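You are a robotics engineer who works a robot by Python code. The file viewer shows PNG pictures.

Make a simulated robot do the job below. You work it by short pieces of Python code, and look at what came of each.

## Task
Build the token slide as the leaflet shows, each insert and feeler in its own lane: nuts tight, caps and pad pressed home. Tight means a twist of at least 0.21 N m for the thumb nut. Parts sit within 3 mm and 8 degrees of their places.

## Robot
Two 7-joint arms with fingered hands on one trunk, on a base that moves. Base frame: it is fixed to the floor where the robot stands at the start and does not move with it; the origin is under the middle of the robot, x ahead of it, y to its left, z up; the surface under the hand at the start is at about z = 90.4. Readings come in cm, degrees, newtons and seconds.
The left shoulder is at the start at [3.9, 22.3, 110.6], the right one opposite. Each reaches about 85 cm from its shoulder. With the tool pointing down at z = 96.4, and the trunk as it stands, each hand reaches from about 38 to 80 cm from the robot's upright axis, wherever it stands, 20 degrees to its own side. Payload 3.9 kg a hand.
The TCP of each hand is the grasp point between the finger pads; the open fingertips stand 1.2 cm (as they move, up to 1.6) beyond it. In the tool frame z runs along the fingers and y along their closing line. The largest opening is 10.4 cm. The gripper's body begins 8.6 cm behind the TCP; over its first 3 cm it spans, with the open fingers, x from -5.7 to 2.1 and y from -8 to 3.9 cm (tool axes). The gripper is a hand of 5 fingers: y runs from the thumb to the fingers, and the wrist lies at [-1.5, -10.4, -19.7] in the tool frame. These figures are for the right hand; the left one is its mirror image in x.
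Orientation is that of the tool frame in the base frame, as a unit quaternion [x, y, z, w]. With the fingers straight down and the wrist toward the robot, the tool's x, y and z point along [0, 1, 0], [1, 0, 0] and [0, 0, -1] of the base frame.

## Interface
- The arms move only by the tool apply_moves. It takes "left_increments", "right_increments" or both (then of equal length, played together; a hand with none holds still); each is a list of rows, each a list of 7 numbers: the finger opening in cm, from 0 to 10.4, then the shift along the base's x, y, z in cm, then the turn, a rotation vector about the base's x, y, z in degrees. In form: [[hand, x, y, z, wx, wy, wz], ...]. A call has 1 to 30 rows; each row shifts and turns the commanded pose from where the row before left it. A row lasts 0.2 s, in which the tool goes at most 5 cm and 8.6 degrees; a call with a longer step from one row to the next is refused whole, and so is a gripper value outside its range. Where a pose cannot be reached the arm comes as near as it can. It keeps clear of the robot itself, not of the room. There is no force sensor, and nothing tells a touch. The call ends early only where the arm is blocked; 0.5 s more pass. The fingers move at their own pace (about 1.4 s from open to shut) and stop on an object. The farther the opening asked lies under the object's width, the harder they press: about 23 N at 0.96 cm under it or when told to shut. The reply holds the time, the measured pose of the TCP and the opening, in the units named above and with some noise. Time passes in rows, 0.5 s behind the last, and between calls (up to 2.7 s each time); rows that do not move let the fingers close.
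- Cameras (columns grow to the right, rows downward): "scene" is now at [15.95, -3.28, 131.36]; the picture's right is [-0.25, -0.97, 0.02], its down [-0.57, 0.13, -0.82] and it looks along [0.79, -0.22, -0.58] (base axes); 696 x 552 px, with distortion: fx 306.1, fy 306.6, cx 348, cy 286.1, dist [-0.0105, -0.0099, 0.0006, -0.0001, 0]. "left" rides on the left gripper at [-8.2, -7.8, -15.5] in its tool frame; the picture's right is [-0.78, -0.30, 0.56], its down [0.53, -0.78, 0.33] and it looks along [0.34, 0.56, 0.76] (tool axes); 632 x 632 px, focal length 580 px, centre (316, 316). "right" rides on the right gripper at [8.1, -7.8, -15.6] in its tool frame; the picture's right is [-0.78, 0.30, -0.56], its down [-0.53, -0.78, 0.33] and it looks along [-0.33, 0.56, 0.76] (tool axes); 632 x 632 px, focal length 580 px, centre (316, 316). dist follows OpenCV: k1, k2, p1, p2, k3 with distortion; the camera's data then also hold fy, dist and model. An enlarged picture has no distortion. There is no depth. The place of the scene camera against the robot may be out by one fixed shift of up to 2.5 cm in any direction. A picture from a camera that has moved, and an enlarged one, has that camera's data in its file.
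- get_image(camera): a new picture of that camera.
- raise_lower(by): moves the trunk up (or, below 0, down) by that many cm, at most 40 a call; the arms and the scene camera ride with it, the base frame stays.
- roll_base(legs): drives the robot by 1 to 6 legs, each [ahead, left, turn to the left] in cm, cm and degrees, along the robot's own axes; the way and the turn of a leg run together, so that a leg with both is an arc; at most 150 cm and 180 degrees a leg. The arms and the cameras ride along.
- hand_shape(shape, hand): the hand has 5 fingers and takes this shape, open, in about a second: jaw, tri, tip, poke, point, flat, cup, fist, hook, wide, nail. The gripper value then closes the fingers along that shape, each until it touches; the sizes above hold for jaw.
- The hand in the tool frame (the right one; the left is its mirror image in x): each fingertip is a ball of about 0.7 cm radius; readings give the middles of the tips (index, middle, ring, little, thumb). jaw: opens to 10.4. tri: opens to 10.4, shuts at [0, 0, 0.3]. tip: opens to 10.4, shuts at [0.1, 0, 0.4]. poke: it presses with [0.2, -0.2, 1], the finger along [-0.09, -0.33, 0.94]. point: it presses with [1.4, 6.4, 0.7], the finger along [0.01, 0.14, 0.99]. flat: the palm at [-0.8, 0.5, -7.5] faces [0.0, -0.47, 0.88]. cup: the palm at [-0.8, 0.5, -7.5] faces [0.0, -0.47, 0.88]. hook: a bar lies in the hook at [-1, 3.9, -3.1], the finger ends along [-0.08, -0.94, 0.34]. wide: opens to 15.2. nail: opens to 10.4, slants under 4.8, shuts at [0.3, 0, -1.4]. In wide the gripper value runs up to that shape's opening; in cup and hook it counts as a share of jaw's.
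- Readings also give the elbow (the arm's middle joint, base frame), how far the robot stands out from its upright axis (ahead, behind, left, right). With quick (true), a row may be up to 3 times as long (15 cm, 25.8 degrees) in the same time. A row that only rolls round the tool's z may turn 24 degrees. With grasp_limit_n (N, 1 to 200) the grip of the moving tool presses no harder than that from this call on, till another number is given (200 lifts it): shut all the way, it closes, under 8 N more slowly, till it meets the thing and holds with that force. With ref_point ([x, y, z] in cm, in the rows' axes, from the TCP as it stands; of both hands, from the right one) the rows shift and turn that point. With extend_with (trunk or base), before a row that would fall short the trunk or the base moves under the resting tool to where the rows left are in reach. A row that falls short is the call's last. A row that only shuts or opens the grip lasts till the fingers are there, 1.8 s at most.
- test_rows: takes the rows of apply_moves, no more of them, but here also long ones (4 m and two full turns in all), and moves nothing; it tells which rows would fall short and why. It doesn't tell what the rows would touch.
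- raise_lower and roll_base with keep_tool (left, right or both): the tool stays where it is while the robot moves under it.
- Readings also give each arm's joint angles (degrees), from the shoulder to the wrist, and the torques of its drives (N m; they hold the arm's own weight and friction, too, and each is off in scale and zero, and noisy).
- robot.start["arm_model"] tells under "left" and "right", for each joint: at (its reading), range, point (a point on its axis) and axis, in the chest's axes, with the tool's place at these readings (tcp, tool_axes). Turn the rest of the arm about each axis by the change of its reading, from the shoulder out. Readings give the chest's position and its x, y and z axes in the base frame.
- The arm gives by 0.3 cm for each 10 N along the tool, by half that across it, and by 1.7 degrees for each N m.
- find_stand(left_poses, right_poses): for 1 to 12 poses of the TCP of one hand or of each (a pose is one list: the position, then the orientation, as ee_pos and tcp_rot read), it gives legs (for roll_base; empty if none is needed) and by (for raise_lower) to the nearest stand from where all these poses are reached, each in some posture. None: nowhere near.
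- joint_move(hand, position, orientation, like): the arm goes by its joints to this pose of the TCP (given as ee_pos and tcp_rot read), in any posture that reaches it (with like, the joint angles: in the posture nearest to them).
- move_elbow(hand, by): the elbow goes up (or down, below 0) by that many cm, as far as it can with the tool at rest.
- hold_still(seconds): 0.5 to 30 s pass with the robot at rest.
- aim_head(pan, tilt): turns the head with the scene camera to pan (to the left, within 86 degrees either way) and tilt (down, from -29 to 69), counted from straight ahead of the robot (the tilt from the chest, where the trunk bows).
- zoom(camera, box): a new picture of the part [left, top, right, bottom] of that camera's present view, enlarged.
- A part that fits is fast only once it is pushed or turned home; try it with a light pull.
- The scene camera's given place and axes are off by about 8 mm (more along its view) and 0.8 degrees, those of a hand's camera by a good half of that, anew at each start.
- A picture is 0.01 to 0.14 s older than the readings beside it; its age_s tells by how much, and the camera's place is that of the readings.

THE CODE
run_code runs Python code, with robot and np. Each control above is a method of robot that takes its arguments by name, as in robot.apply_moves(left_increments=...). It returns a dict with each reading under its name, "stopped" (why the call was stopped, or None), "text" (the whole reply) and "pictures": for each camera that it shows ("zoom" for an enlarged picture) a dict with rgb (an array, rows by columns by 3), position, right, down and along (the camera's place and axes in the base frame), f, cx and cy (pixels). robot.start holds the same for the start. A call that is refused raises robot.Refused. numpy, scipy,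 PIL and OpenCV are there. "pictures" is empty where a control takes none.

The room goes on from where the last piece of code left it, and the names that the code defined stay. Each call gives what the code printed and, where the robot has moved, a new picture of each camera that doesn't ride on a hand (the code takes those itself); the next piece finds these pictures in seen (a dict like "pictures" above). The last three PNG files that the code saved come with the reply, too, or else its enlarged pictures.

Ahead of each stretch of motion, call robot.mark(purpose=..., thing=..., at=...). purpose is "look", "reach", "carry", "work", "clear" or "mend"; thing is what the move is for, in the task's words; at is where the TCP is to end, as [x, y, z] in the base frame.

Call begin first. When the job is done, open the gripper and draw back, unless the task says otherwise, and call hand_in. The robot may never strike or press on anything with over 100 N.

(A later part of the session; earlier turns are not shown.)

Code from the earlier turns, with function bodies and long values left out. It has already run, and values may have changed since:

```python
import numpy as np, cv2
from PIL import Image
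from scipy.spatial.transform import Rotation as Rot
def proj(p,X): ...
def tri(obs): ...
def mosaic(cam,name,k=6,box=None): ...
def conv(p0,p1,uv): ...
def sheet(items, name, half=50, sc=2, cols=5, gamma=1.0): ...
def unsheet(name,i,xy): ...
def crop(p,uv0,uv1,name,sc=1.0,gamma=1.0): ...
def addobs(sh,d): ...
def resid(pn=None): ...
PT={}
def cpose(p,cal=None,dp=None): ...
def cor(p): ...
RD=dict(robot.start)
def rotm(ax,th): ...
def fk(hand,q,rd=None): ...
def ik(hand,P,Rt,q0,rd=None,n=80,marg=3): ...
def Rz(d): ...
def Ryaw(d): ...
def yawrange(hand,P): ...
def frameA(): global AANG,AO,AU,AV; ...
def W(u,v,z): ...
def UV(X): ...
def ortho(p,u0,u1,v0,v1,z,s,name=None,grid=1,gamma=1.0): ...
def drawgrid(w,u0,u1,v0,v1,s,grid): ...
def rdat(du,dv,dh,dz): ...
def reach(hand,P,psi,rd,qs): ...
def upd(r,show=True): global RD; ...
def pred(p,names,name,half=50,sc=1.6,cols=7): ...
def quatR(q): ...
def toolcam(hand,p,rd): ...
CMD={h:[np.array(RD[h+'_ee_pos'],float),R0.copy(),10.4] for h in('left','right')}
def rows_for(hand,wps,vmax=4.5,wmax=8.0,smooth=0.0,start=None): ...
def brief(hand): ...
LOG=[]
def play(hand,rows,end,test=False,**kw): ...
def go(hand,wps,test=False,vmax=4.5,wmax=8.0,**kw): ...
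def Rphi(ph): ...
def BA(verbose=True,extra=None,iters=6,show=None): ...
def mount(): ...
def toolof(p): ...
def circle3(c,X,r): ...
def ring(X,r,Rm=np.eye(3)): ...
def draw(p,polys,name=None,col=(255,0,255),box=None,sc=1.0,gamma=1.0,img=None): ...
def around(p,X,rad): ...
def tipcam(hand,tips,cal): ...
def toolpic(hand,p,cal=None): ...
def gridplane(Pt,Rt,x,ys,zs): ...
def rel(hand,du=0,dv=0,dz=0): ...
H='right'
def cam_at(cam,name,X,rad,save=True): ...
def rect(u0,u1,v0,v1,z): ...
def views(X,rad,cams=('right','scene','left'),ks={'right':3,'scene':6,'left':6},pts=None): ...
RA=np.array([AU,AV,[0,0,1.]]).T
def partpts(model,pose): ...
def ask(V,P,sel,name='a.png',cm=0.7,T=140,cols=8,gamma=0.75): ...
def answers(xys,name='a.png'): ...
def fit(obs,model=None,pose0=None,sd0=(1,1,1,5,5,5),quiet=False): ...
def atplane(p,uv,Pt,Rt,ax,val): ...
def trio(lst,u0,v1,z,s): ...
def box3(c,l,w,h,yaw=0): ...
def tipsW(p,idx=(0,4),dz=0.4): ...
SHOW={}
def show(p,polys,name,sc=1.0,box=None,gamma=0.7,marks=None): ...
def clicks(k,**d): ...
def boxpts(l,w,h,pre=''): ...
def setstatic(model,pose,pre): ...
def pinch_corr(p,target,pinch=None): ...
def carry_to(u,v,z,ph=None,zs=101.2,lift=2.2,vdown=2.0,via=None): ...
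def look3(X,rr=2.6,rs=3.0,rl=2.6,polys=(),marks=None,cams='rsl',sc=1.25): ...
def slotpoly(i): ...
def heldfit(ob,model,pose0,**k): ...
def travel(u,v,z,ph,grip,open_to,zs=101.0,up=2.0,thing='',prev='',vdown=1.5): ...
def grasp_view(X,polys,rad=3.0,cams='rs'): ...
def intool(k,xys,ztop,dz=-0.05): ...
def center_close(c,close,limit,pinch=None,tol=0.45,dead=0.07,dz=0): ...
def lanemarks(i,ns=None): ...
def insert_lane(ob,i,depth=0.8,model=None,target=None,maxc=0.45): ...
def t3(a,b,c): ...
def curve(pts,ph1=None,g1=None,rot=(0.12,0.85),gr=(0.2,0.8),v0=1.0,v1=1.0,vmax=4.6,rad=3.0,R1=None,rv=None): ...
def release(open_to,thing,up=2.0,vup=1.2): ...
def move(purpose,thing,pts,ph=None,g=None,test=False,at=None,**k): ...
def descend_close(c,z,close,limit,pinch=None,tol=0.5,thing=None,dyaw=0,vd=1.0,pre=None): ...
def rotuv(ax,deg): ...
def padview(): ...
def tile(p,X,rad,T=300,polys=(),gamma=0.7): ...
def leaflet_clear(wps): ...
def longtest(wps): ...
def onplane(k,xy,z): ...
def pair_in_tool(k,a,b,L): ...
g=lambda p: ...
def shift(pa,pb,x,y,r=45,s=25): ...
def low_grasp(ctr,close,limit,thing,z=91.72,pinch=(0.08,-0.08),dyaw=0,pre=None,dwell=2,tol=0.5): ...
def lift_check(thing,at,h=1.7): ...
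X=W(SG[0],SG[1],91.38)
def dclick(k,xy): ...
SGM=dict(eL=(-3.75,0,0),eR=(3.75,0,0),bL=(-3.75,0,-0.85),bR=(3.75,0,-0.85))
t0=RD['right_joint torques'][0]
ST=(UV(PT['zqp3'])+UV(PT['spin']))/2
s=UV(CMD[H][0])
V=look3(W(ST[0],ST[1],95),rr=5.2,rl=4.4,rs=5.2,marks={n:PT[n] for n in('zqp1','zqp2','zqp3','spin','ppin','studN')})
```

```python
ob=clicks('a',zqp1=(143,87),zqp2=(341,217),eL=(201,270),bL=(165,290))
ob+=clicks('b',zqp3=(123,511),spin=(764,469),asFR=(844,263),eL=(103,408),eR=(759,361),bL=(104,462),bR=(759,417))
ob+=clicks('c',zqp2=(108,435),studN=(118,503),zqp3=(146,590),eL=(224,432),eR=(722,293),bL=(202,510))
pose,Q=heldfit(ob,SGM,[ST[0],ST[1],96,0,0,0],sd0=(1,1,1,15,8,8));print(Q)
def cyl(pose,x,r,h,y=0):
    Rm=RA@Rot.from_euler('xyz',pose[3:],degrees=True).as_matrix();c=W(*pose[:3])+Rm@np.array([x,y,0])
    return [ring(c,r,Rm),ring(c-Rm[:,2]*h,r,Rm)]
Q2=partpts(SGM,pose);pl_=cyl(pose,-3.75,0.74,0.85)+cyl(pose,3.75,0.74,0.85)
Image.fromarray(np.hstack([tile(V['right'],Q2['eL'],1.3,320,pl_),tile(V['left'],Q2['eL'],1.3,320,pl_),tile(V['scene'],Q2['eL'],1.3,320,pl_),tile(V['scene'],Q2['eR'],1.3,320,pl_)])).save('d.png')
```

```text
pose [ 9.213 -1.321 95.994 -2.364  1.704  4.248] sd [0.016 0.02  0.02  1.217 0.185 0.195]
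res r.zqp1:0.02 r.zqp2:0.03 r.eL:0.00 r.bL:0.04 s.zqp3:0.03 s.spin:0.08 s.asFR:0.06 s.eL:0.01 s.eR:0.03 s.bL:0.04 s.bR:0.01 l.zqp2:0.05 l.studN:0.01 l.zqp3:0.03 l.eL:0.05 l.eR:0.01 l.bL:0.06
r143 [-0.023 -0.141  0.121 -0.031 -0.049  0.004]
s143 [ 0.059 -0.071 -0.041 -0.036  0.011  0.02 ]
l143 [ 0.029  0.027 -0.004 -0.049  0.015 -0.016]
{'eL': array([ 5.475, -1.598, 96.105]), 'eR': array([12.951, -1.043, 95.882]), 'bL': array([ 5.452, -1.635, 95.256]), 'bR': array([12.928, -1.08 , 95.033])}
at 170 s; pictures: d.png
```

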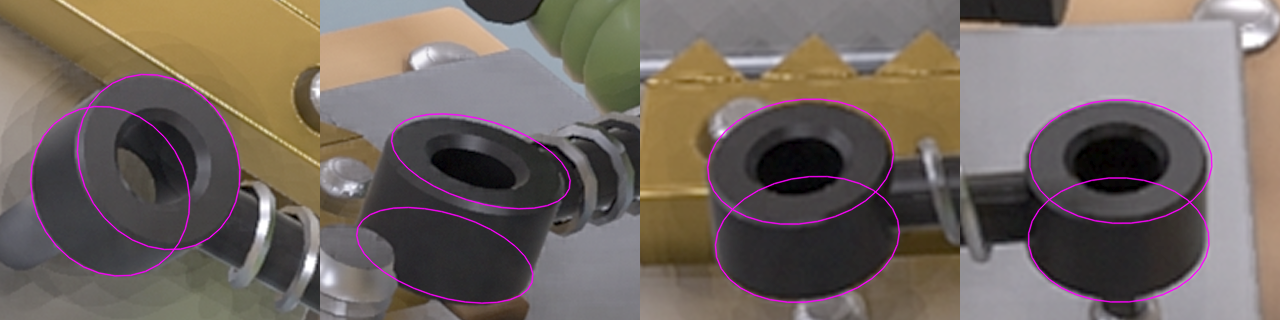

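```python
def align(pose,anchor_model,target_uvz,target_rot=(0,0,0),gain=(1,1,1)):
    """hand pose that takes the held part's anchor point to target with the target attitude"""
    Rp=RA@Rot.from_euler('xyz',pose[3:],degrees=True).as_matrix();A=W(*pose[:3])+Rp@np.array(anchor_model,float)
    e=np.array(pose[3:])+(np.array(target_rot)-pose[3:])*np.array(gain)
    Q=RA@Rot.from_euler('xyz',e,degrees=True).as_matrix()@Rp.T
    return W(*target_uvz)+Q@(CMD[H][0]-A),Q@CMD[H][1]
P2,R2=align(pose,(0,0,-0.85),(9.21,-1.375,94.8),gain=(0.8,1,1));print(UV(P2)-UV(CMD[H][0]))
go(H,[(P2,R2,None,0.2)],wmax=2.5)
def springlook(z):
    V=look3(W(ST[0],ST[1],z),rr=5.2,rl=4.4,rs=5.2)
    for k in 'abc':
        p,o,sc=SHOW[k];show(p,[],k+'.png',sc=sc*1.4,box=[o[0],o[1]+{'a':0,'b':130,'c':100}[k]/sc,o[0]+{'a':400,'b':640,'c':640}[k]/sc,o[1]+{'a':360,'b':520,'c':540}[k]/sc])
    return V
V=springlook(95)
```

```text
[ 0.034 -0.042 -0.329]
t 170.6 uvz [ 9.334 -1.072 94.61 ] err [ 0.188  0.202 -0.161] rot err [-0.04  0.09  0.13] grip 0.34 q [117.2, 25.7, -109.4, 111.2, 66.1, -82.2, 102.9] chest [3.48, 18.69, 111.42]
at 171 s; pictures: scene, a.png, b.png, c.png
```

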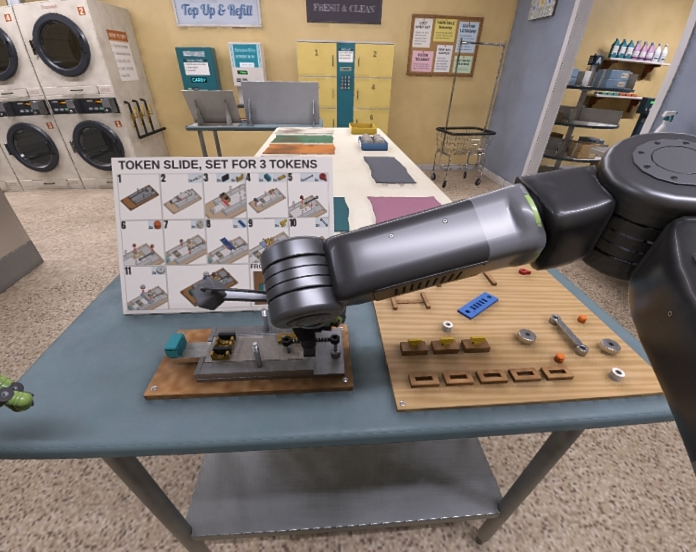

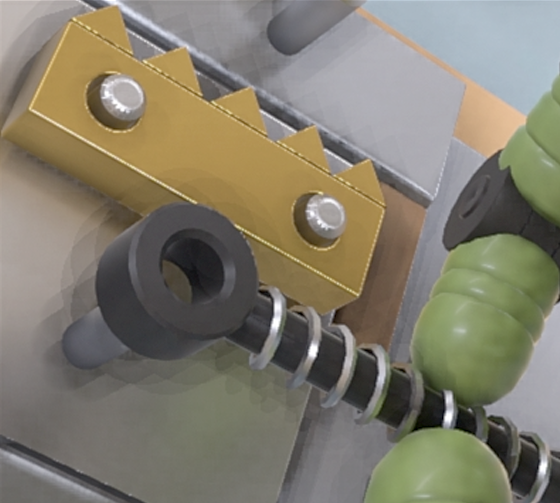

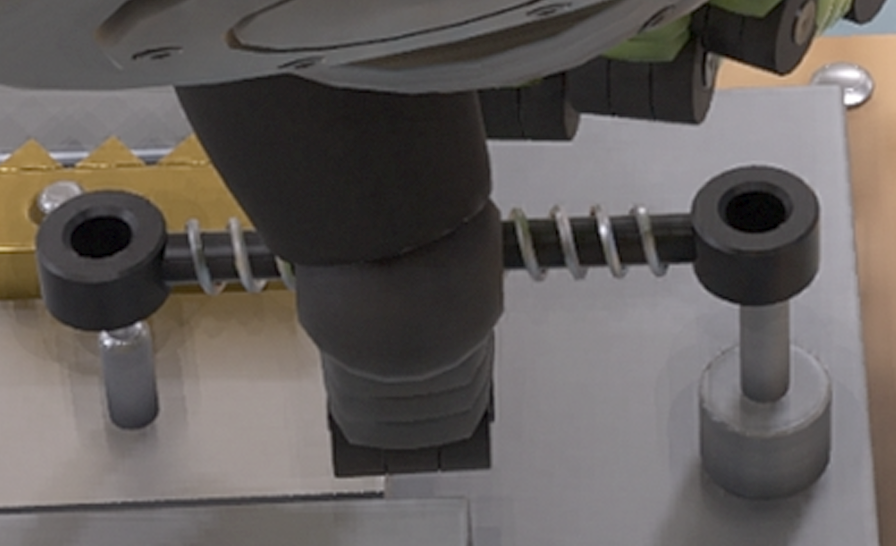

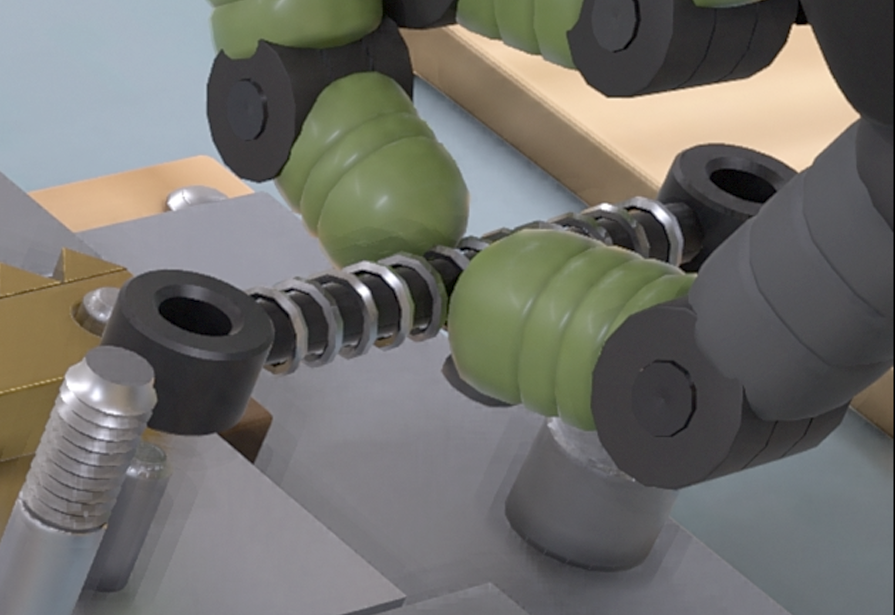

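```python
PT['pbase']=np.r_[PT['spin'][:2],92.83]
ob=clicks('a',zqp1=(123,96),zqp2=(326,215),eL=(195,271),bL=(161,290))
ob+=clicks('b',zqp1=(59,190),zqp3=(124,331),asFR=(842,84),pbase=(765,387),eL=(101,234),eR=(757,208),bL=(104,287),bR=(756,262))
ob+=clicks('c',studN=(120,364),zqp3=(148,452),eL=(198,314),eR=(747,181),bL=(176,392))
pose,Q=heldfit(ob,SGM,[ST[0],ST[1],95.6,0,0,0],sd0=(1,1,1,15,8,8));print(Q)
print('pin3 by scene+left',UV(tri([(cor(p),uv) for p,n,uv in ob if n=='zqp3'])[0]),'post',onplane('b',(765,387),92.83))
```

```text
pose [ 9.171 -1.383 95.768 -0.584 -0.003  0.119] sd [0.016 0.022 0.023 1.221 0.195 0.207]
res r.zqp1:0.03 r.zqp2:0.03 r.eL:0.00 r.bL:0.06 s.zqp1:0.04 s.zqp3:0.01 s.asFR:0.05 s.pbase:0.05 s.eL:0.01 s.eR:0.01 s.bL:0.05 s.bR:0.03 l.studN:0.02 l.zqp3:0.02 l.eL:0.04 l.eR:0.00 l.bL:0.06
r144 [-0.112 -0.087  0.091 -0.039 -0.057 -0.003]
s144 [ 0.061 -0.078 -0.049 -0.02   0.009 -0.012]
l144 [ 0.006  0.024 -0.007 -0.003 -0.039  0.07 ]
{'eL': array([ 5.421, -1.391, 95.768]), 'eR': array([12.921, -1.376, 95.768]), 'bL': array([ 5.421, -1.4  , 94.918]), 'bR': array([12.921, -1.384, 94.918])}
pin3 by scene+left [ 5.532 -1.36  94.171] post [12.986 -1.402 92.83 ]
at 171 s; pictures: none, as the robot has not moved
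```

```python
t0=RD['right_joint torques'][0]
go(H,[(rel(H,0.075,0.005,-0.15),None,None,0.2),(rel(H,0.075,0.005,-1.0),None,None,0.2),(rel(H,0.075,0.005,-1.7),None,None,0.3)])
print('dtorque',RD['right_joint torques'][0]-t0,RD['right_fingertips'][0],RD['right_fingertips'][4])
V=springlook(94)
```

```text
t 172.8 uvz [ 9.477 -1.125 92.83 ] err [ 0.117  0.147 -0.241] rot err [0.12 0.08 0.39] grip 0.34 q [115.2, 25.6, -110.4, 111.5, 63.9, -81.7, 104.2] chest [3.49, 18.68, 111.43]
dtorque 0.120000000000001 [0.36, 0.72, -1.44] [0.28, -1.18, -1.43]
at 173 s; pictures: scene, a.png, b.png, c.png
```

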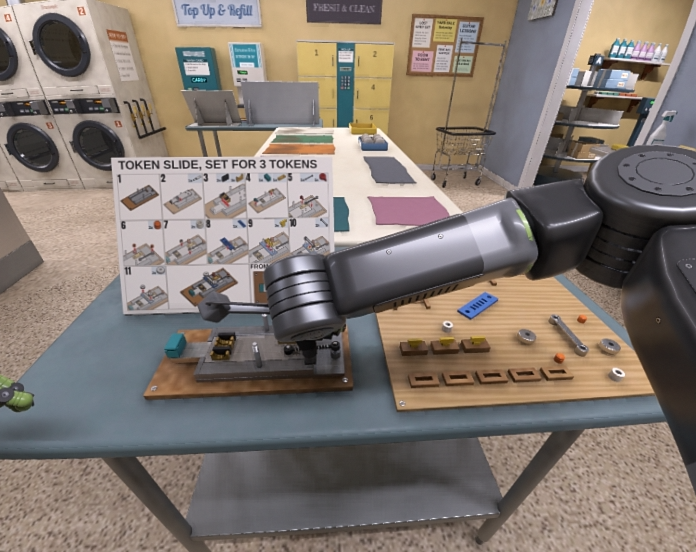

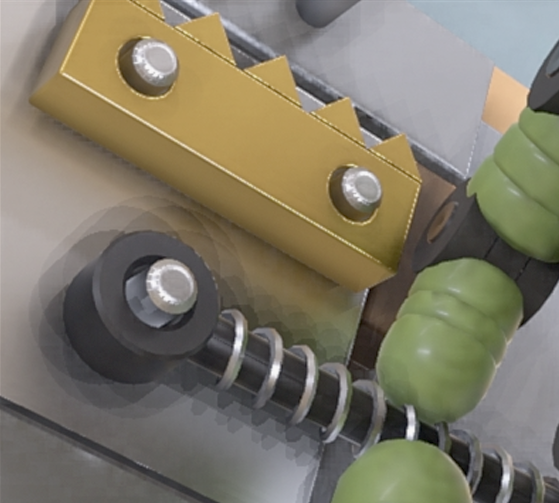

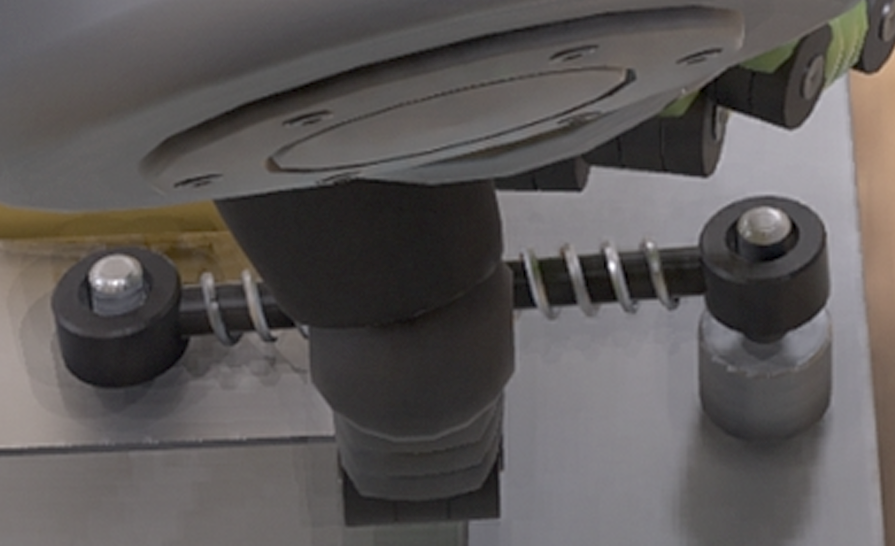

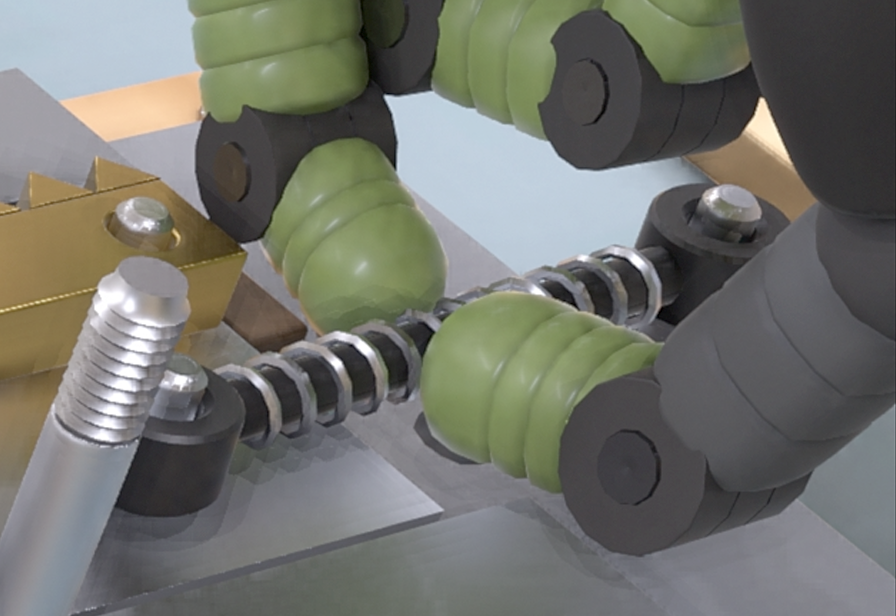

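```python
release(1.6,'spring',up=2.4)
PW=np.array([59.41,23.50]);PWA=-23.8;PHD=-76
phP=PHD+(PWA+90);print(phP)
def tcp_for(uv,ph,pinch,z): return UV(W(uv[0],uv[1],z)-Rphi(ph)@np.array([pinch[0],pinch[1],0]))
NP=(0.36,-0.1)
s=UV(CMD[H][0]);e=tcp_for(PW,phP,NP,92.6)
move('reach','pawl',[(s[0],s[1],97.8),(e[0],e[1],97),e],phP,2.8,v0=2,v1=0.6,gr=(0.1,0.4),at=(e[0],e[1],90.2))
print(RD['right_fingertips'][0],RD['right_fingertips'][4])
X=W(PW[0],PW[1],91.38);V=grasp_view(X+[0,0,0.8],[],rad=3.4)
p=cam_at('left','tmp',W(9,-1,93.3),4.6);show(p,[],'c.png',sc=1)
```

```text
t 174.6 uvz [ 9.486 -1.327 95.12 ] err [-0.083  0.177 -0.351] rot err [0.12 0.08 0.39] grip 1.51 q [117.2, 26.2, -108.4, 111.3, 66.5, -83.0, 102.1] chest [3.44, 18.68, 111.43]
-9.799999999999997
t 178.9 uvz [59.174 23.662 96.23 ] err [0.239 0.573 3.63 ] rot err [-0.13  0.19  0.09] grip 2.79 q [102.6, 40.6, -102.5, 10.3, 105.5, -57.5, -11.6] chest [3.47, 18.55, 111.31]
[0.2, 2.17, -1.37] [0.14, -2.24, -1.58]
at 179 s; pictures: scene, a.png, b.png, c.png
```

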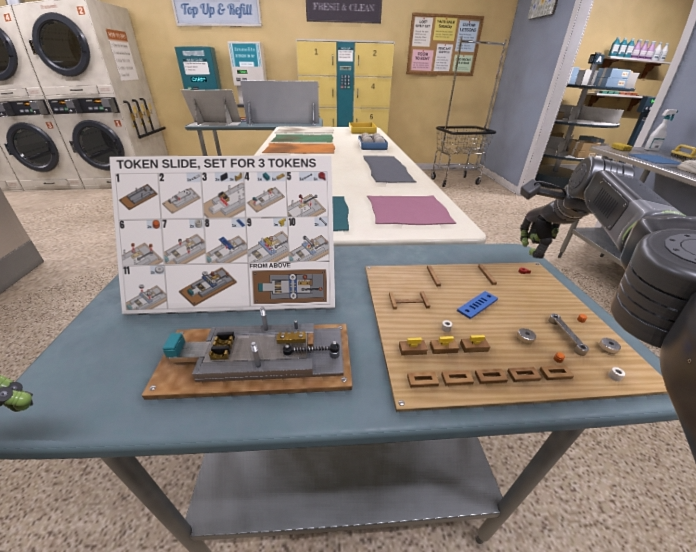

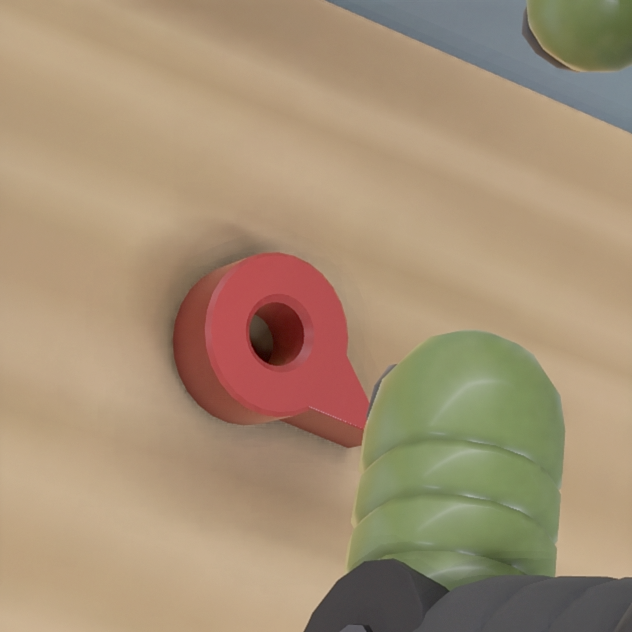

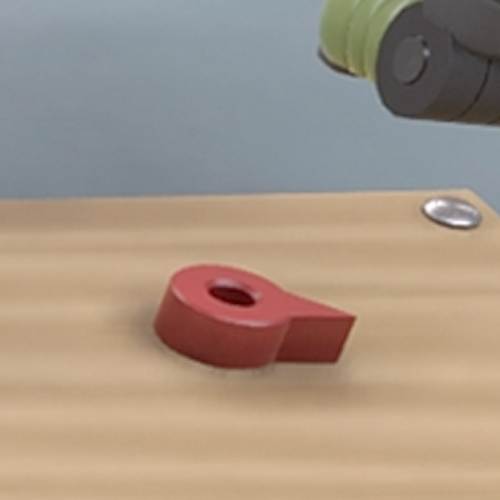

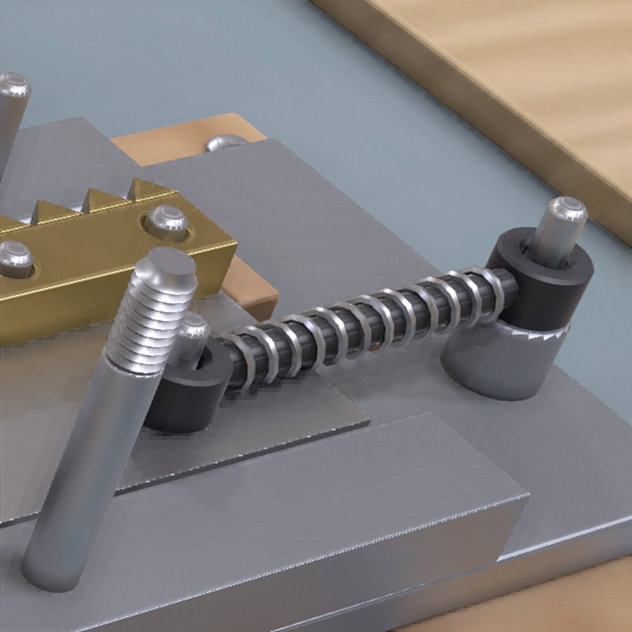

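```python
print(RD['stopped']);print({k:v for k,v in RD.items() if k not in ('arm_model',) and not k.startswith('left')})
print(robot.test_rows(right_increments=[[2.8,0,0,-2,0,0,0],[2.8,0,0,-2,0,0,0],[2.8,0,0,-2.2,0,0,0]])['text'])
print(robot.test_rows(right_increments=[[2.8,0,0,0,0,0,0]])['text'])
```

```text
None
{'stopped': None, 'text': 'clock: 0.0\nleft_ee_pos: [50.43, -1.62, 120.38]\nleft_tcp_rot: [0.707, 0.707, -0.002, -0.001]\nleft_grip_width: 10.38\nleft_shape: jaw\nleft_fingertips: [[-0.63, 5.82, 0.3], [1.03, 5.89, 0.37], [2.83, 5.96, 0.06], [4.28, 5.71, -1.94], [-0.05, -5.91, 0.21]]\nleft_joint angles: [119.7, 8.1, -65.9, 77.4, 71.7, -108.1, 63.6]\nleft_joint torques: [16.36, 2.33, 6.3, -0.3, -0.61, 0.38, 0.11]\nleft_elbow: [33.48, 25.25, 124.75]\nright_ee_pos: [38.52, -35.45, 124.27]\nright_tcp_rot: [0.707, 0.708, -0.001, -0.001]\nright_grip_width: 10.35\nright_shape: jaw\nright_fingertips: [[0.61, 5.72, 0.36], [-1.12, 5.91, 0.44], [-2.83, 5.94, 0.03], [-4.3, 5.65, -1.84], [-0.02, -5.83, 0.2]]\nright_joint angles: [127.0, 63.8, -59.7, 99.6, -88.3, 115.2, -144.6]\nright_joint torques: [9.17, -3.33, 4.0, -1.13, -0.32, -0.49, 0.0]\nright_elbow: [17.19, -50.71, 119.92]\ntrunk travel left (down, up): [-22.5, 16.6]\nrobot x, y, heading: [0.1, -0.11, -0.1]\nstands out: [58.0, 40.5, 32.4, 58.6]\nchest position: [0.05, -0.18, 110.97]\nchest axes: [[0.9948, 0.0002, -0.1014], [0.0, 1.0, 0.0018], [0.1014, -0.0018, 0.9948]]\nhead pan, tilt: [-14.5, 29.7]', 'clock': 178.9, 'right_ee_pos': [68.63, -43.09, 96.23], 'right_tcp_rot': [0.823, 0.568, -0.002, 0.0], 'right_grip_width': 2.79, 'right_shape': 'nail', 'right_fingertips': [[0.2, 2.17, -1.37], [-0.89, -0.43, -4.65], [-2.5, -0.63, -5.57], [-3.64, -0.79, -6.13], [0.14, -2.24, -1.58]], 'right_joint angles': [102.6, 40.6,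 -102.5, 10.3, 105.5, -57.5, -11.6], 'right_joint torques': [17.38, 0.39, 1.61, -0.67, 0.37, 0.8, 0.04], 'right_elbow': [33.48, -23.78, 113.7], 'trunk travel left (down, up)': [-22.9, 16.2], 'robot x, y, heading': [3.67, 18.67, 0.4], 'stands out': [71.3, 40.3, 61.5, 68.2], 'chest position': [3.47, 18.55, 111.31], 'chest axes': [[0.9953, -0.0001, -0.0971], [0.0001, 1.0, 0.0002], [0.0971, -0.0002, 0.9953]], 'head pan, tilt': [-14.5, 29.7], 'pictures': {'scene': {'position': array([ 15.95,  -3.28, 131.36]), 'right': array([-0.249, -0.968,  0.024]), 'down': array([-0.565,  0.126, -0.815]), 'along': array([ 0.786, -0.217, -0.578]), 'f': 306.1, 'cx': 348.0, 'cy': 286.1, 'fy': 306.6, 'dist': array([-0.011, -0.01 ,  0.001, -0.   ,  0.   ]), 'model': 'radial', 'age_s': 0.034, 'rgb': array([[[ 37,  31,  29],
        [ 36,  31,  29],
        [ 36,  32,  29],
        ...,
        [ 44,  42,  44],
        [ 45,  43,  45],
        [ 45,  42,  46]],

       [[ 36,  30,  28],
        [ 36,  31,  29],
        [ 37,  33,  30],
        ...,
        [ 44,  43,  44],
        [ 41,  39,  42],
        [ 41,  39,  42]],

       [[ 36,  30,  28],
        [ 36,  32,  29],
        [ 36,  32,  29],
        ...,
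        [ 40,  38,  40],
        [ 40,  38,  40],
        [ 40,  38,  40]],

       ...,

       [[162, 142, 128],
        [153, 133, 120],
        [141, 121, 108],
        ...,
        [171, 151, 135],
        [174, 154, 137],
        [169, 148, 131]],

       [[160, 139, 125],
        [159, 139, 125],
        [155, 135, 121],
        ...,
        [168, 148, 133],
        [172, 152, 136],
        [175, 155, 138]],

       [[155, 134, 120],
        [162, 142, 128],
        [157, 138, 123],
        ...,
        [167, 148, 133],
        [171, 152, 136],
        [174, 155, 138]]], shape=(552, 696, 3), dtype=uint8)}, 'right': {'position': array([ 30.92, -27.26, 139.9 ]), 'right': array([ 0.295, -0.777,  0.556]), 'down': array([-0.777, -0.533, -0.333]), 'along': array([ 0.555, -0.334, -0.761]), 'f': 580.1, 'cx': 316.0, 'cy': 316.0, 'age_s': 0.039, 'rgb': array([[[ 97,  72,  48],
        [143, 116,  90],
        [171, 143, 114],
        ...,
        [127, 107,  75],
        [129, 109,  77],
        [129, 110,  76]],

       [[176, 150, 122],
        [177, 150, 121],
        [177, 149, 118],
        ...,
        [127, 107,  75],
        [129, 109,  77],
        [130, 109,  77]],

       [[178, 150, 120],
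        [178, 150, 120],
        [177, 149, 118],
        ...,
        [127, 107,  74],
        [127, 106,  74],
        [129, 109,  77]],

       ...,

       [[131, 119, 111],
        [135, 123, 115],
        [137, 124, 117],
        ...,
        [ 32,  30,  28],
        [ 32,  30,  28],
        [ 30,  30,  27]],

       [[130, 118, 110],
        [135, 123, 115],
        [136, 124, 117],
        ...,
        [ 32,  29,  28],
        [ 31,  29,  27],
        [ 31,  30,  28]],

       [[131, 118, 109],
        [133, 121, 113],
        [136, 125, 117],
        ...,
        [ 32,  30,  28],
        [ 31,  29,  26],
        [ 32,  30,  26]]], shape=(632, 632, 3), dtype=uint8)}, 'left': {'position': array([ 42.53,  -9.93, 135.91]), 'right': array([-0.296, -0.776, -0.557]), 'down': array([-0.778,  0.534, -0.331]), 'along': array([ 0.554,  0.335, -0.762]), 'f': 580.1, 'cx': 316.0, 'cy': 316.0, 'age_s': 0.042, 'rgb': array([[[164, 153, 144],
        [165, 153, 144],
        [167, 155, 145],
        ...,
        [111, 125, 140],
        [111, 125, 139],
        [111, 125, 139]],

       [[164, 152, 143],
        [163, 151, 143],
        [166, 154, 146],
        ...,
        [112, 126, 140],
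        [113, 126, 140],
        [112, 125, 139]],

       [[164, 151, 143],
        [164, 152, 144],
        [166, 154, 146],
        ...,
        [113, 127, 141],
        [112, 125, 139],
        [112, 126, 140]],

       ...,

       [[ 33,  31,  32],
        [ 33,  31,  32],
        [ 33,  31,  32],
        ...,
        [182, 152, 124],
        [182, 152, 124],
        [183, 153, 125]],

       [[ 31,  30,  32],
        [ 31,  30,  31],
        [ 32,  30,  32],
        ...,
        [183, 153, 125],
        [186, 156, 128],
        [185, 155, 127]],

       [[ 30,  31,  32],
        [ 31,  31,  31],
        [ 31,  30,  31],
        ...,
        [183, 153, 126],
        [186, 156, 128],
        [186, 156, 128]]], shape=(632, 632, 3), dtype=uint8)}}, "right joints allow a turn about the tool's z of": [40.0, 0.0], 'right hand out of reach, approached as far as the arm can': 'row 14 (row 14: the arm is stretched; short by 0.3 cm and 0.0 degrees)'}
every row is in reach
right fingertips at the last pose, as now bent (base frame): [[70.4, -43.6, 91.2], [67.7, -43.7, 94.5], [66.8, -45.1, 95.4], [66.3, -46.1, 96.0], [66.4, -42.1, 91.3]]
every row is in reach
right fingertips at the last pose, as now bent (base frame): [[70.4, -43.6, 97.4], [67.7, -43.7, 100.7], [66.8, -45.1, 101.6], [66.3, -46.1, 102.2], [66.4, -42.1, 97.5]]
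at 179 s; pictures: scene
```

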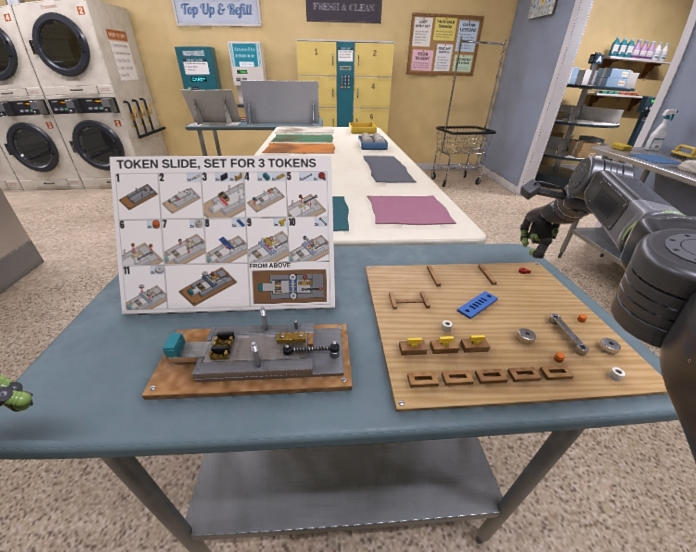

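```python
RD.pop('pictures',None);RD.pop('text',None)
for k in list(RD):
    if 'out of reach' in k or 'allow a turn' in k: RD.pop(k)
def play(hand,rows,end,test=False,**kw):
    if test:
        print(len(rows),'rows',robot.test_rows(**{hand+'_increments':rows[:30]})['text']); return
    for i in range(0,len(rows),30):
        r=upd(robot.apply_moves(**{hand+'_increments':rows[i:i+30]},**kw),False)
        odd={k:v for k,v in r.items() if 'reach' in k or 'short' in k}
        if r['stopped'] or odd:
            for k in odd: RD.pop(k,None)
            CMD[hand]=[np.array(RD[hand+'_ee_pos'],float),quatR(RD[hand+'_tcp_rot']),end[2]];brief(hand)
            raise RuntimeError('cut short: %s %s'%(r['stopped'],odd))
    CMD[hand]=list(end); LOG.append((hand,[np.array(e) for e in end],dict(RD))); brief(hand); return r
tgt=CMD[H][0].copy()
Pt,Rt=toolof(V['right']);print('cam says',Pt,UV(Pt))
CMD[H]=[np.array([68.45,-43.05,96.2]),Rphi(phP),2.8];print(UV(CMD[H][0]))
for ph in (phP,-18,-26):
    e=tcp_for(PW,ph,NP,90.1)
    print(ph);longtest([(W(e[0],e[1],92.6),Rphi(ph)),(W(*e),Rphi(ph))])
print(robot.find_stand(right_poses=[list(map(float,np.r_[W(*tcp_for(PW,phP,NP,90.1)),Rot.from_matrix(Rphi(phP)).as_quat()]))]))
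```

```text
cam says [ 68.621 -42.981  96.195] [59.068 23.632 96.195]
[59.169 23.478 96.2  ]
-9.799999999999997
every row is in reach
right fingertips at the last pose, as now bent (base frame): [[70.3, -44.2, 91.3], [67.7, -44.3, 94.6], [66.8, -45.8, 95.5], [66.3, -46.8, 96.1], [66.3, -42.7, 91.4]]
-18
every row is in reach
right fingertips at the last pose, as now bent (base frame): [[70.2, -44.5, 91.3], [67.5, -44.2, 94.6], [66.4, -45.5, 95.5], [65.8, -46.4, 96.1], [66.4, -42.4, 91.4]]
-26
every row is in reach
right fingertips at the last pose, as now bent (base frame): [[70.0, -44.8, 91.3], [67.4, -44.0, 94.6], [66.1, -45.2, 95.5], [65.4, -46.0, 96.1], [66.6, -42.2, 91.4]]
{'stopped': None, 'text': 'legs: [[7.5, -7.5, 0.0]]\nby: -10.0', 'legs': [[7.5, -7.5, 0.0]], 'by': -10.0, 'pictures': {}}
at 179 s; pictures: scene
```

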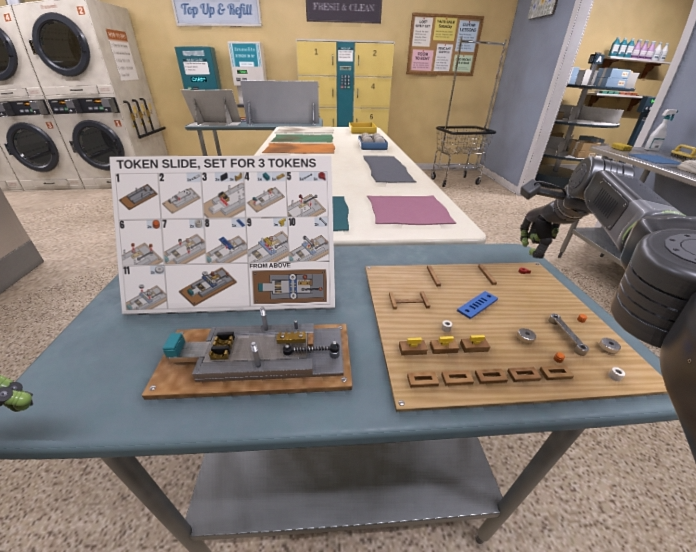

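```python
e=tcp_for(PW,phP,NP,92.4)
go(H,[(rel(H,0,0,-1.8),None,None,1.8),(W(*e),None,None,1.0)])
print(RD['right_fingertips'][0],RD['right_fingertips'][4],RD['right_joint torques'])
V=grasp_view(X+[0,0,0.8],[],rad=3.4)
```

```text
t 180.2 uvz [59.619 23.627 92.26 ] err [ 0.119  0.143 -0.14 ] rot err [-0.04  0.25 -0.07] grip 2.79 q [98.4, 43.2, -100.8, 14.3, 105.2, -53.4, -10.3] chest [3.48, 18.55, 111.31]
[0.2, 2.17, -1.37] [0.14, -2.24, -1.58] [17.43, 1.16, 1.76, -0.44, 0.15, 0.88, 0.06]
at 180 s; pictures: scene, a.png, b.png
```

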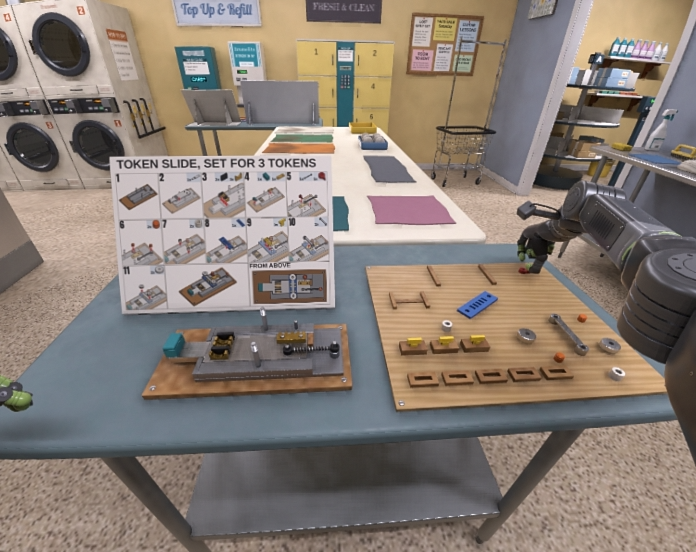

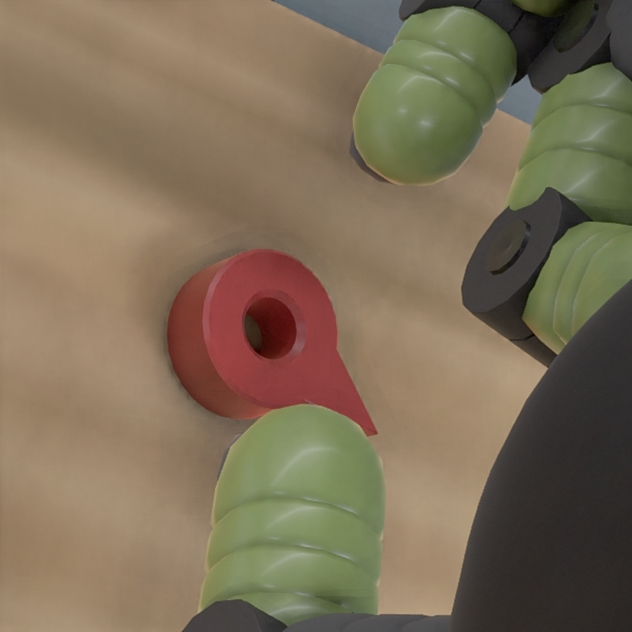

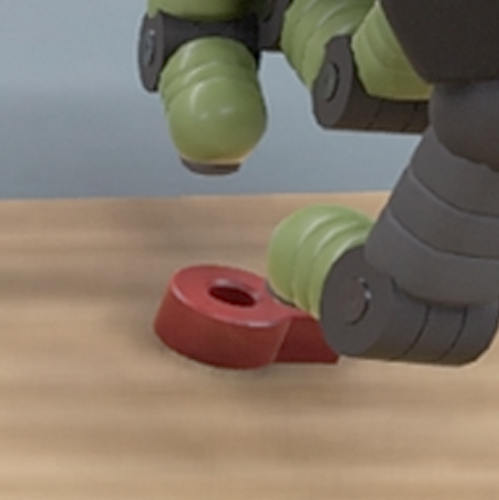

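```python
c=intool('a',[(273,325),(376,434)],91.38,dz=-0.1);print(np.linalg.norm(c[0]-c[1]),np.degrees(np.arctan2(*(c[1]-c[0])[1::-1])))
def nail_grasp(ctr,thing,z=90.12,pinch=(0.26,-0.1),limit=5,dyaw=0,tol=0.5,dwell=2):
    e=np.array([ctr[0]-pinch[0],ctr[1]-pinch[1],0]);assert np.abs(e).max()<tol,e
    d=CMD[H][1]@e;print('centre by uv',(RA.T@d).round(2));P=CMD[H][0]+d
    t0=RD['right_joint torques'][0]
    robot.mark(purpose='reach',thing=thing,at=[float(P[0]),float(P[1]),z])
    go(H,[(P-[0,0,0.5],Rz(dyaw)@CMD[H][1],None,0.8),(np.r_[P[:2],z+0.5],None,None,0.7),(np.r_[P[:2],z],None,None,0.25),(None,None,None),(None,None,0.0)]+[(None,None,None)]*dwell,grasp_limit_n=limit)
    print('dtorque',round(RD['right_joint torques'][0]-t0,2),RD['right_fingertips'][0],RD['right_fingertips'][4])
nail_grasp(c[0],'pawl')
V=grasp_view(X,[],rad=3.0)
```

```text
in tool [[0.23, -0.03, 0.92], [-1.47, -0.53, 0.92]] mean [-0.62 -0.28  0.92]
1.7612567504426675 -163.70944223903615
centre by uv [0.05 0.06 0.  ]
t 182.8 uvz [59.73  23.577 90.17 ] err [0.001 0.099 0.05 ] rot err [-0.16  0.03 -0.07] grip 1.44 q [95.4, 42.1, -98.8, 11.8, 106.0, -51.7, -12.2] chest [3.44, 18.58, 111.31]
dtorque -2.34 [0.39, 1.3, -1.44] [0.31, -1.63, -1.49]
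at 183 s; pictures: scene, a.png, b.png
```

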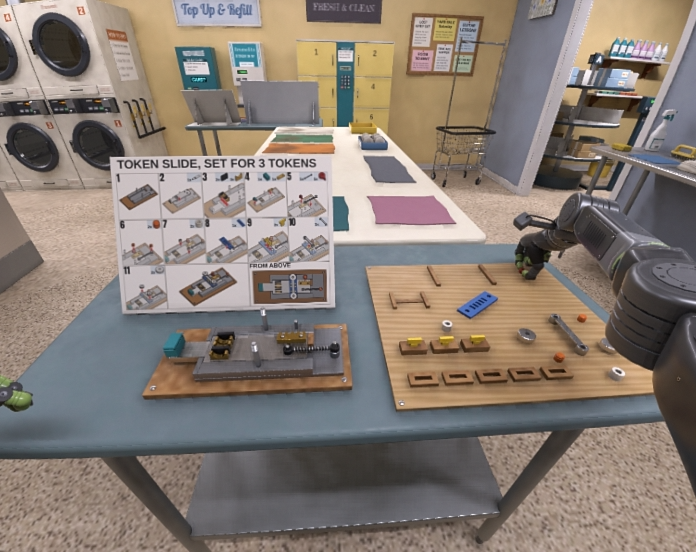

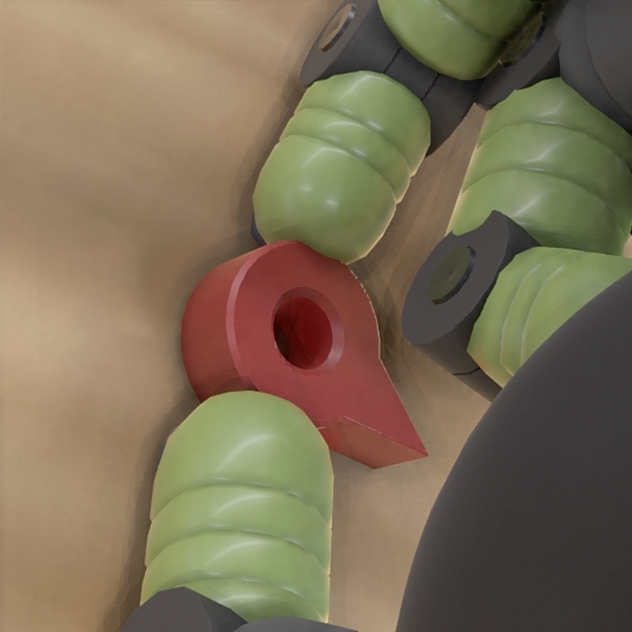

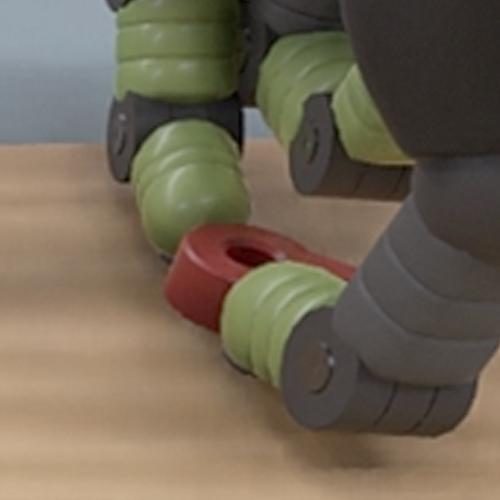

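```python
lift_check('pawl',(6.5,4.0,93),h=2.0)
V=grasp_view(X+[0,0,1.7],[],rad=2.2)
```

```text
t 184.0 uvz [59.891 23.589 91.94 ] err [-0.019 -0.061 -0.18 ] rot err [-0.07  0.09 -0.07] grip 1.29 q [97.5, 41.9, -98.7, 11.1, 104.8, -53.7, -12.4] chest [3.46, 18.56, 111.32]
[0.27, 1.37, -1.25] [0.31, -1.5, -1.48]
at 184 s; pictures: scene, a.png, b.png
```

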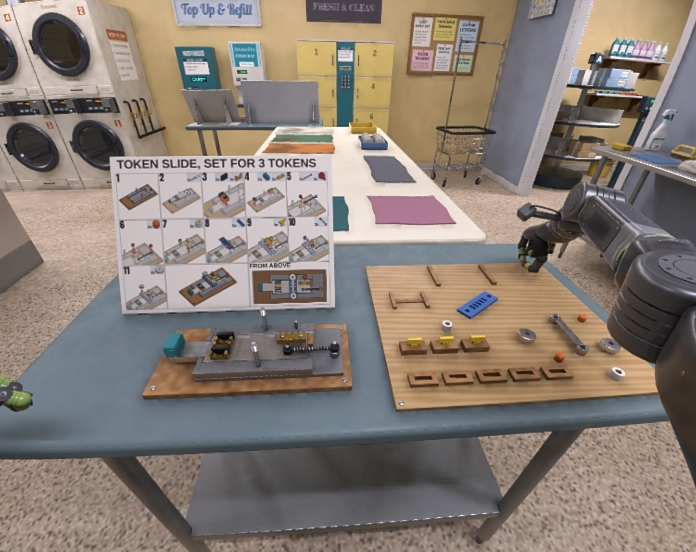

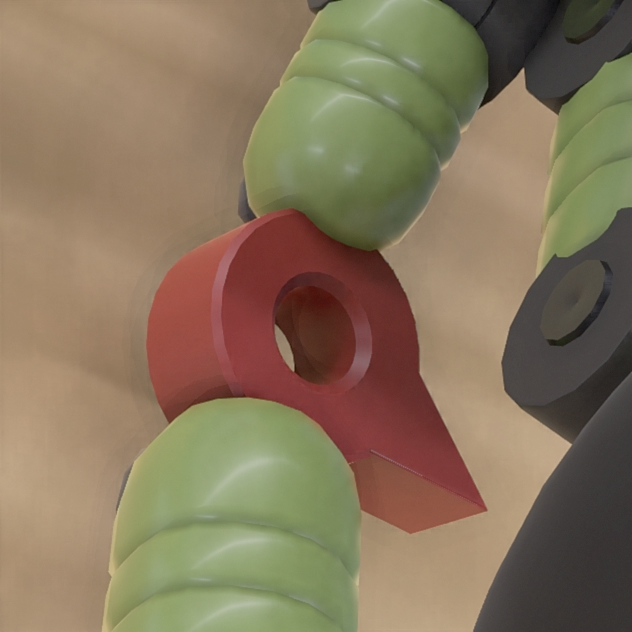

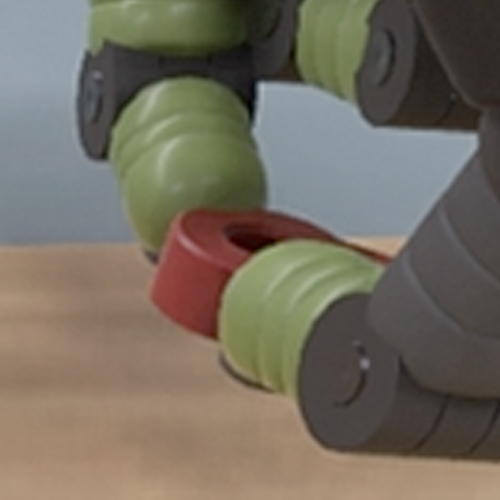

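```python
PWM=dict(C=(0,0,0),T=(1.74,0,0),t=(1.74,0,-0.85),Ra=(0.78,-0.37,0),Rb=(0.78,0.37,0),c=(0,0,-0.85))
ob=clicks('a',C=(322,333),T=(487,511),t=(411,533),Ra=(372,450),Rb=(421,376))+clicks('b',C=(258,243))
pose=fit(ob,PWM,[PW[0],PW[1],93.2,0,0,PWA],sd0=(1,1,1,25,25,25))
def pawlpoly(pose):
    Q=partpts(PWM,pose);return cyl(pose,0,0.89,0.85)+cyl(pose,0,0.34,0.85)+[np.array([Q['Ra'],Q['T'],Q['Rb']]),np.array([Q['T'],Q['t']])]
Image.fromarray(np.hstack([tile(V[c],W(*pose[:3]),1.9,450,pawlpoly(pose)) for c in('right','scene')])).save('d.png')
Pt,Rt=toolof(V['right']);Rp=RA@Rot.from_euler('xyz',pose[3:],degrees=True).as_matrix()
print('axis in tool',Rt.T@Rp[:,2],'pos',Rt.T@(W(*pose[:3])-Pt),'tipdir',Rt.T@Rp[:,0])
P2,R2=align(pose,(0,0,-0.85),(6.47,3.98,95.1),(0,0,-90));print(UV(P2),np.degrees(Rot.from_matrix(R2@Rphi(PHD).T).as_rotvec())@RA)
longtest([(W(59,22,96.5),CMD[H][1]),(W(20,4,99),R2),(P2+[0,0,3],R2),(P2-[0,0,2],R2)])
```

```text
pose [ 59.361  23.342  93.251  -2.516  -1.223 -27.074] sd [0.145 0.116 0.184 1.544 1.027 1.017]
res r.C:0.01 r.T:0.00 r.t:0.00 r.Ra:0.01 r.Rb:0.00 s.C:0.00
r149 [ 0.003  0.001  0.001 -0.     0.    -0.   ]
s149 [-0.003 -0.002 -0.001  0.     0.005 -0.007]
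axis in tool [ 0.006  0.046 -0.999] pos [ 0.352 -0.197 -1.273] tipdir [-0.955 -0.297 -0.02 ]
[ 6.958  3.704 94.833] [ 1.15  -2.551  3.3  ]
every row is in reach
right fingertips at the last pose, as now bent (base frame): [[59.4, 10.8, 94.0], [58.1, 12.5, 98.3], [56.3, 12.6, 99.0], [55.1, 12.5, 99.5], [59.1, 13.6, 94.1]]
at 184 s; pictures: scene, d.png
```

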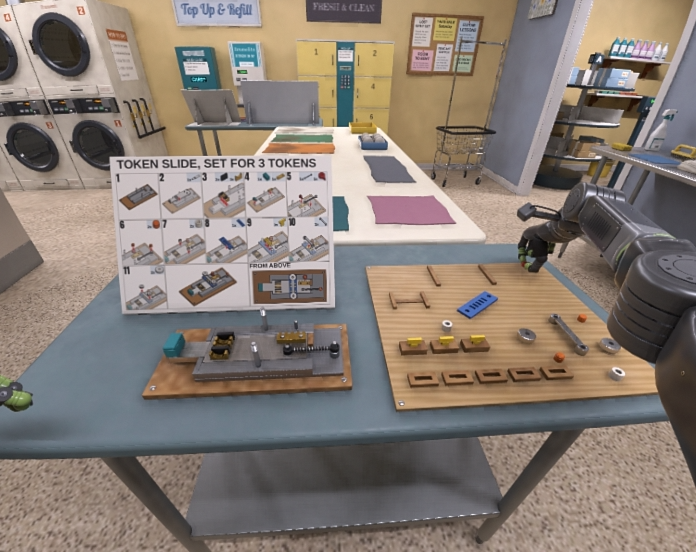

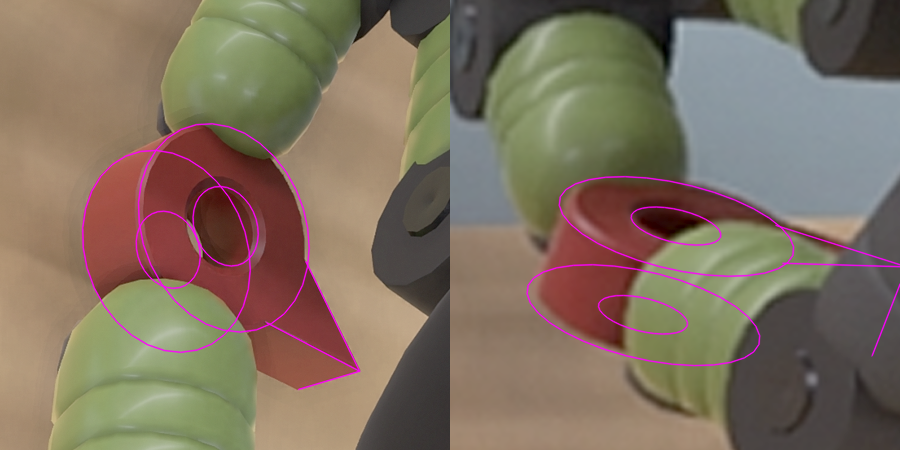

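```python
s=UV(CMD[H][0]);e=UV(P2)-[0.15,0,0]
w=curve([(s[0]-1.2,s[1]-2,96),(30,7,99.3),(e[0],e[1],99.3),e+[0,0,0.1]],R1=R2,v0=0.9,v1=0.5,vmax=4.0,rad=2,rot=(0.1,0.75));print(len(w),leaflet_clear(w))
robot.mark(purpose='carry',thing='pawl',at=[float(x) for x in W(e[0],e[1],93)])
go(H,w,wmax=8.55);print(RD['right_fingertips'][0],RD['right_fingertips'][4])
V=look3(W(6.47,3.3,94.9),rr=2.7,rl=2.8,rs=3.0,marks={n:PT[n] for n in('zqp1','zqp2','ppin')})
```

```text
20 8.0
t 189.1 uvz [ 6.622  3.523 94.64 ] err [-0.142  0.218 -0.293] rot err [-0.01  0.    0.19] grip 1.26 q [113.7, -1.2, -113.9, 64.4, 92.4, -108.5, 141.1] chest [3.66, 18.84, 110.77]
[0.34, 1.28, -1.41] [0.2, -1.54, -1.51]
at 189 s; pictures: scene, a.png, b.png, c.png
```

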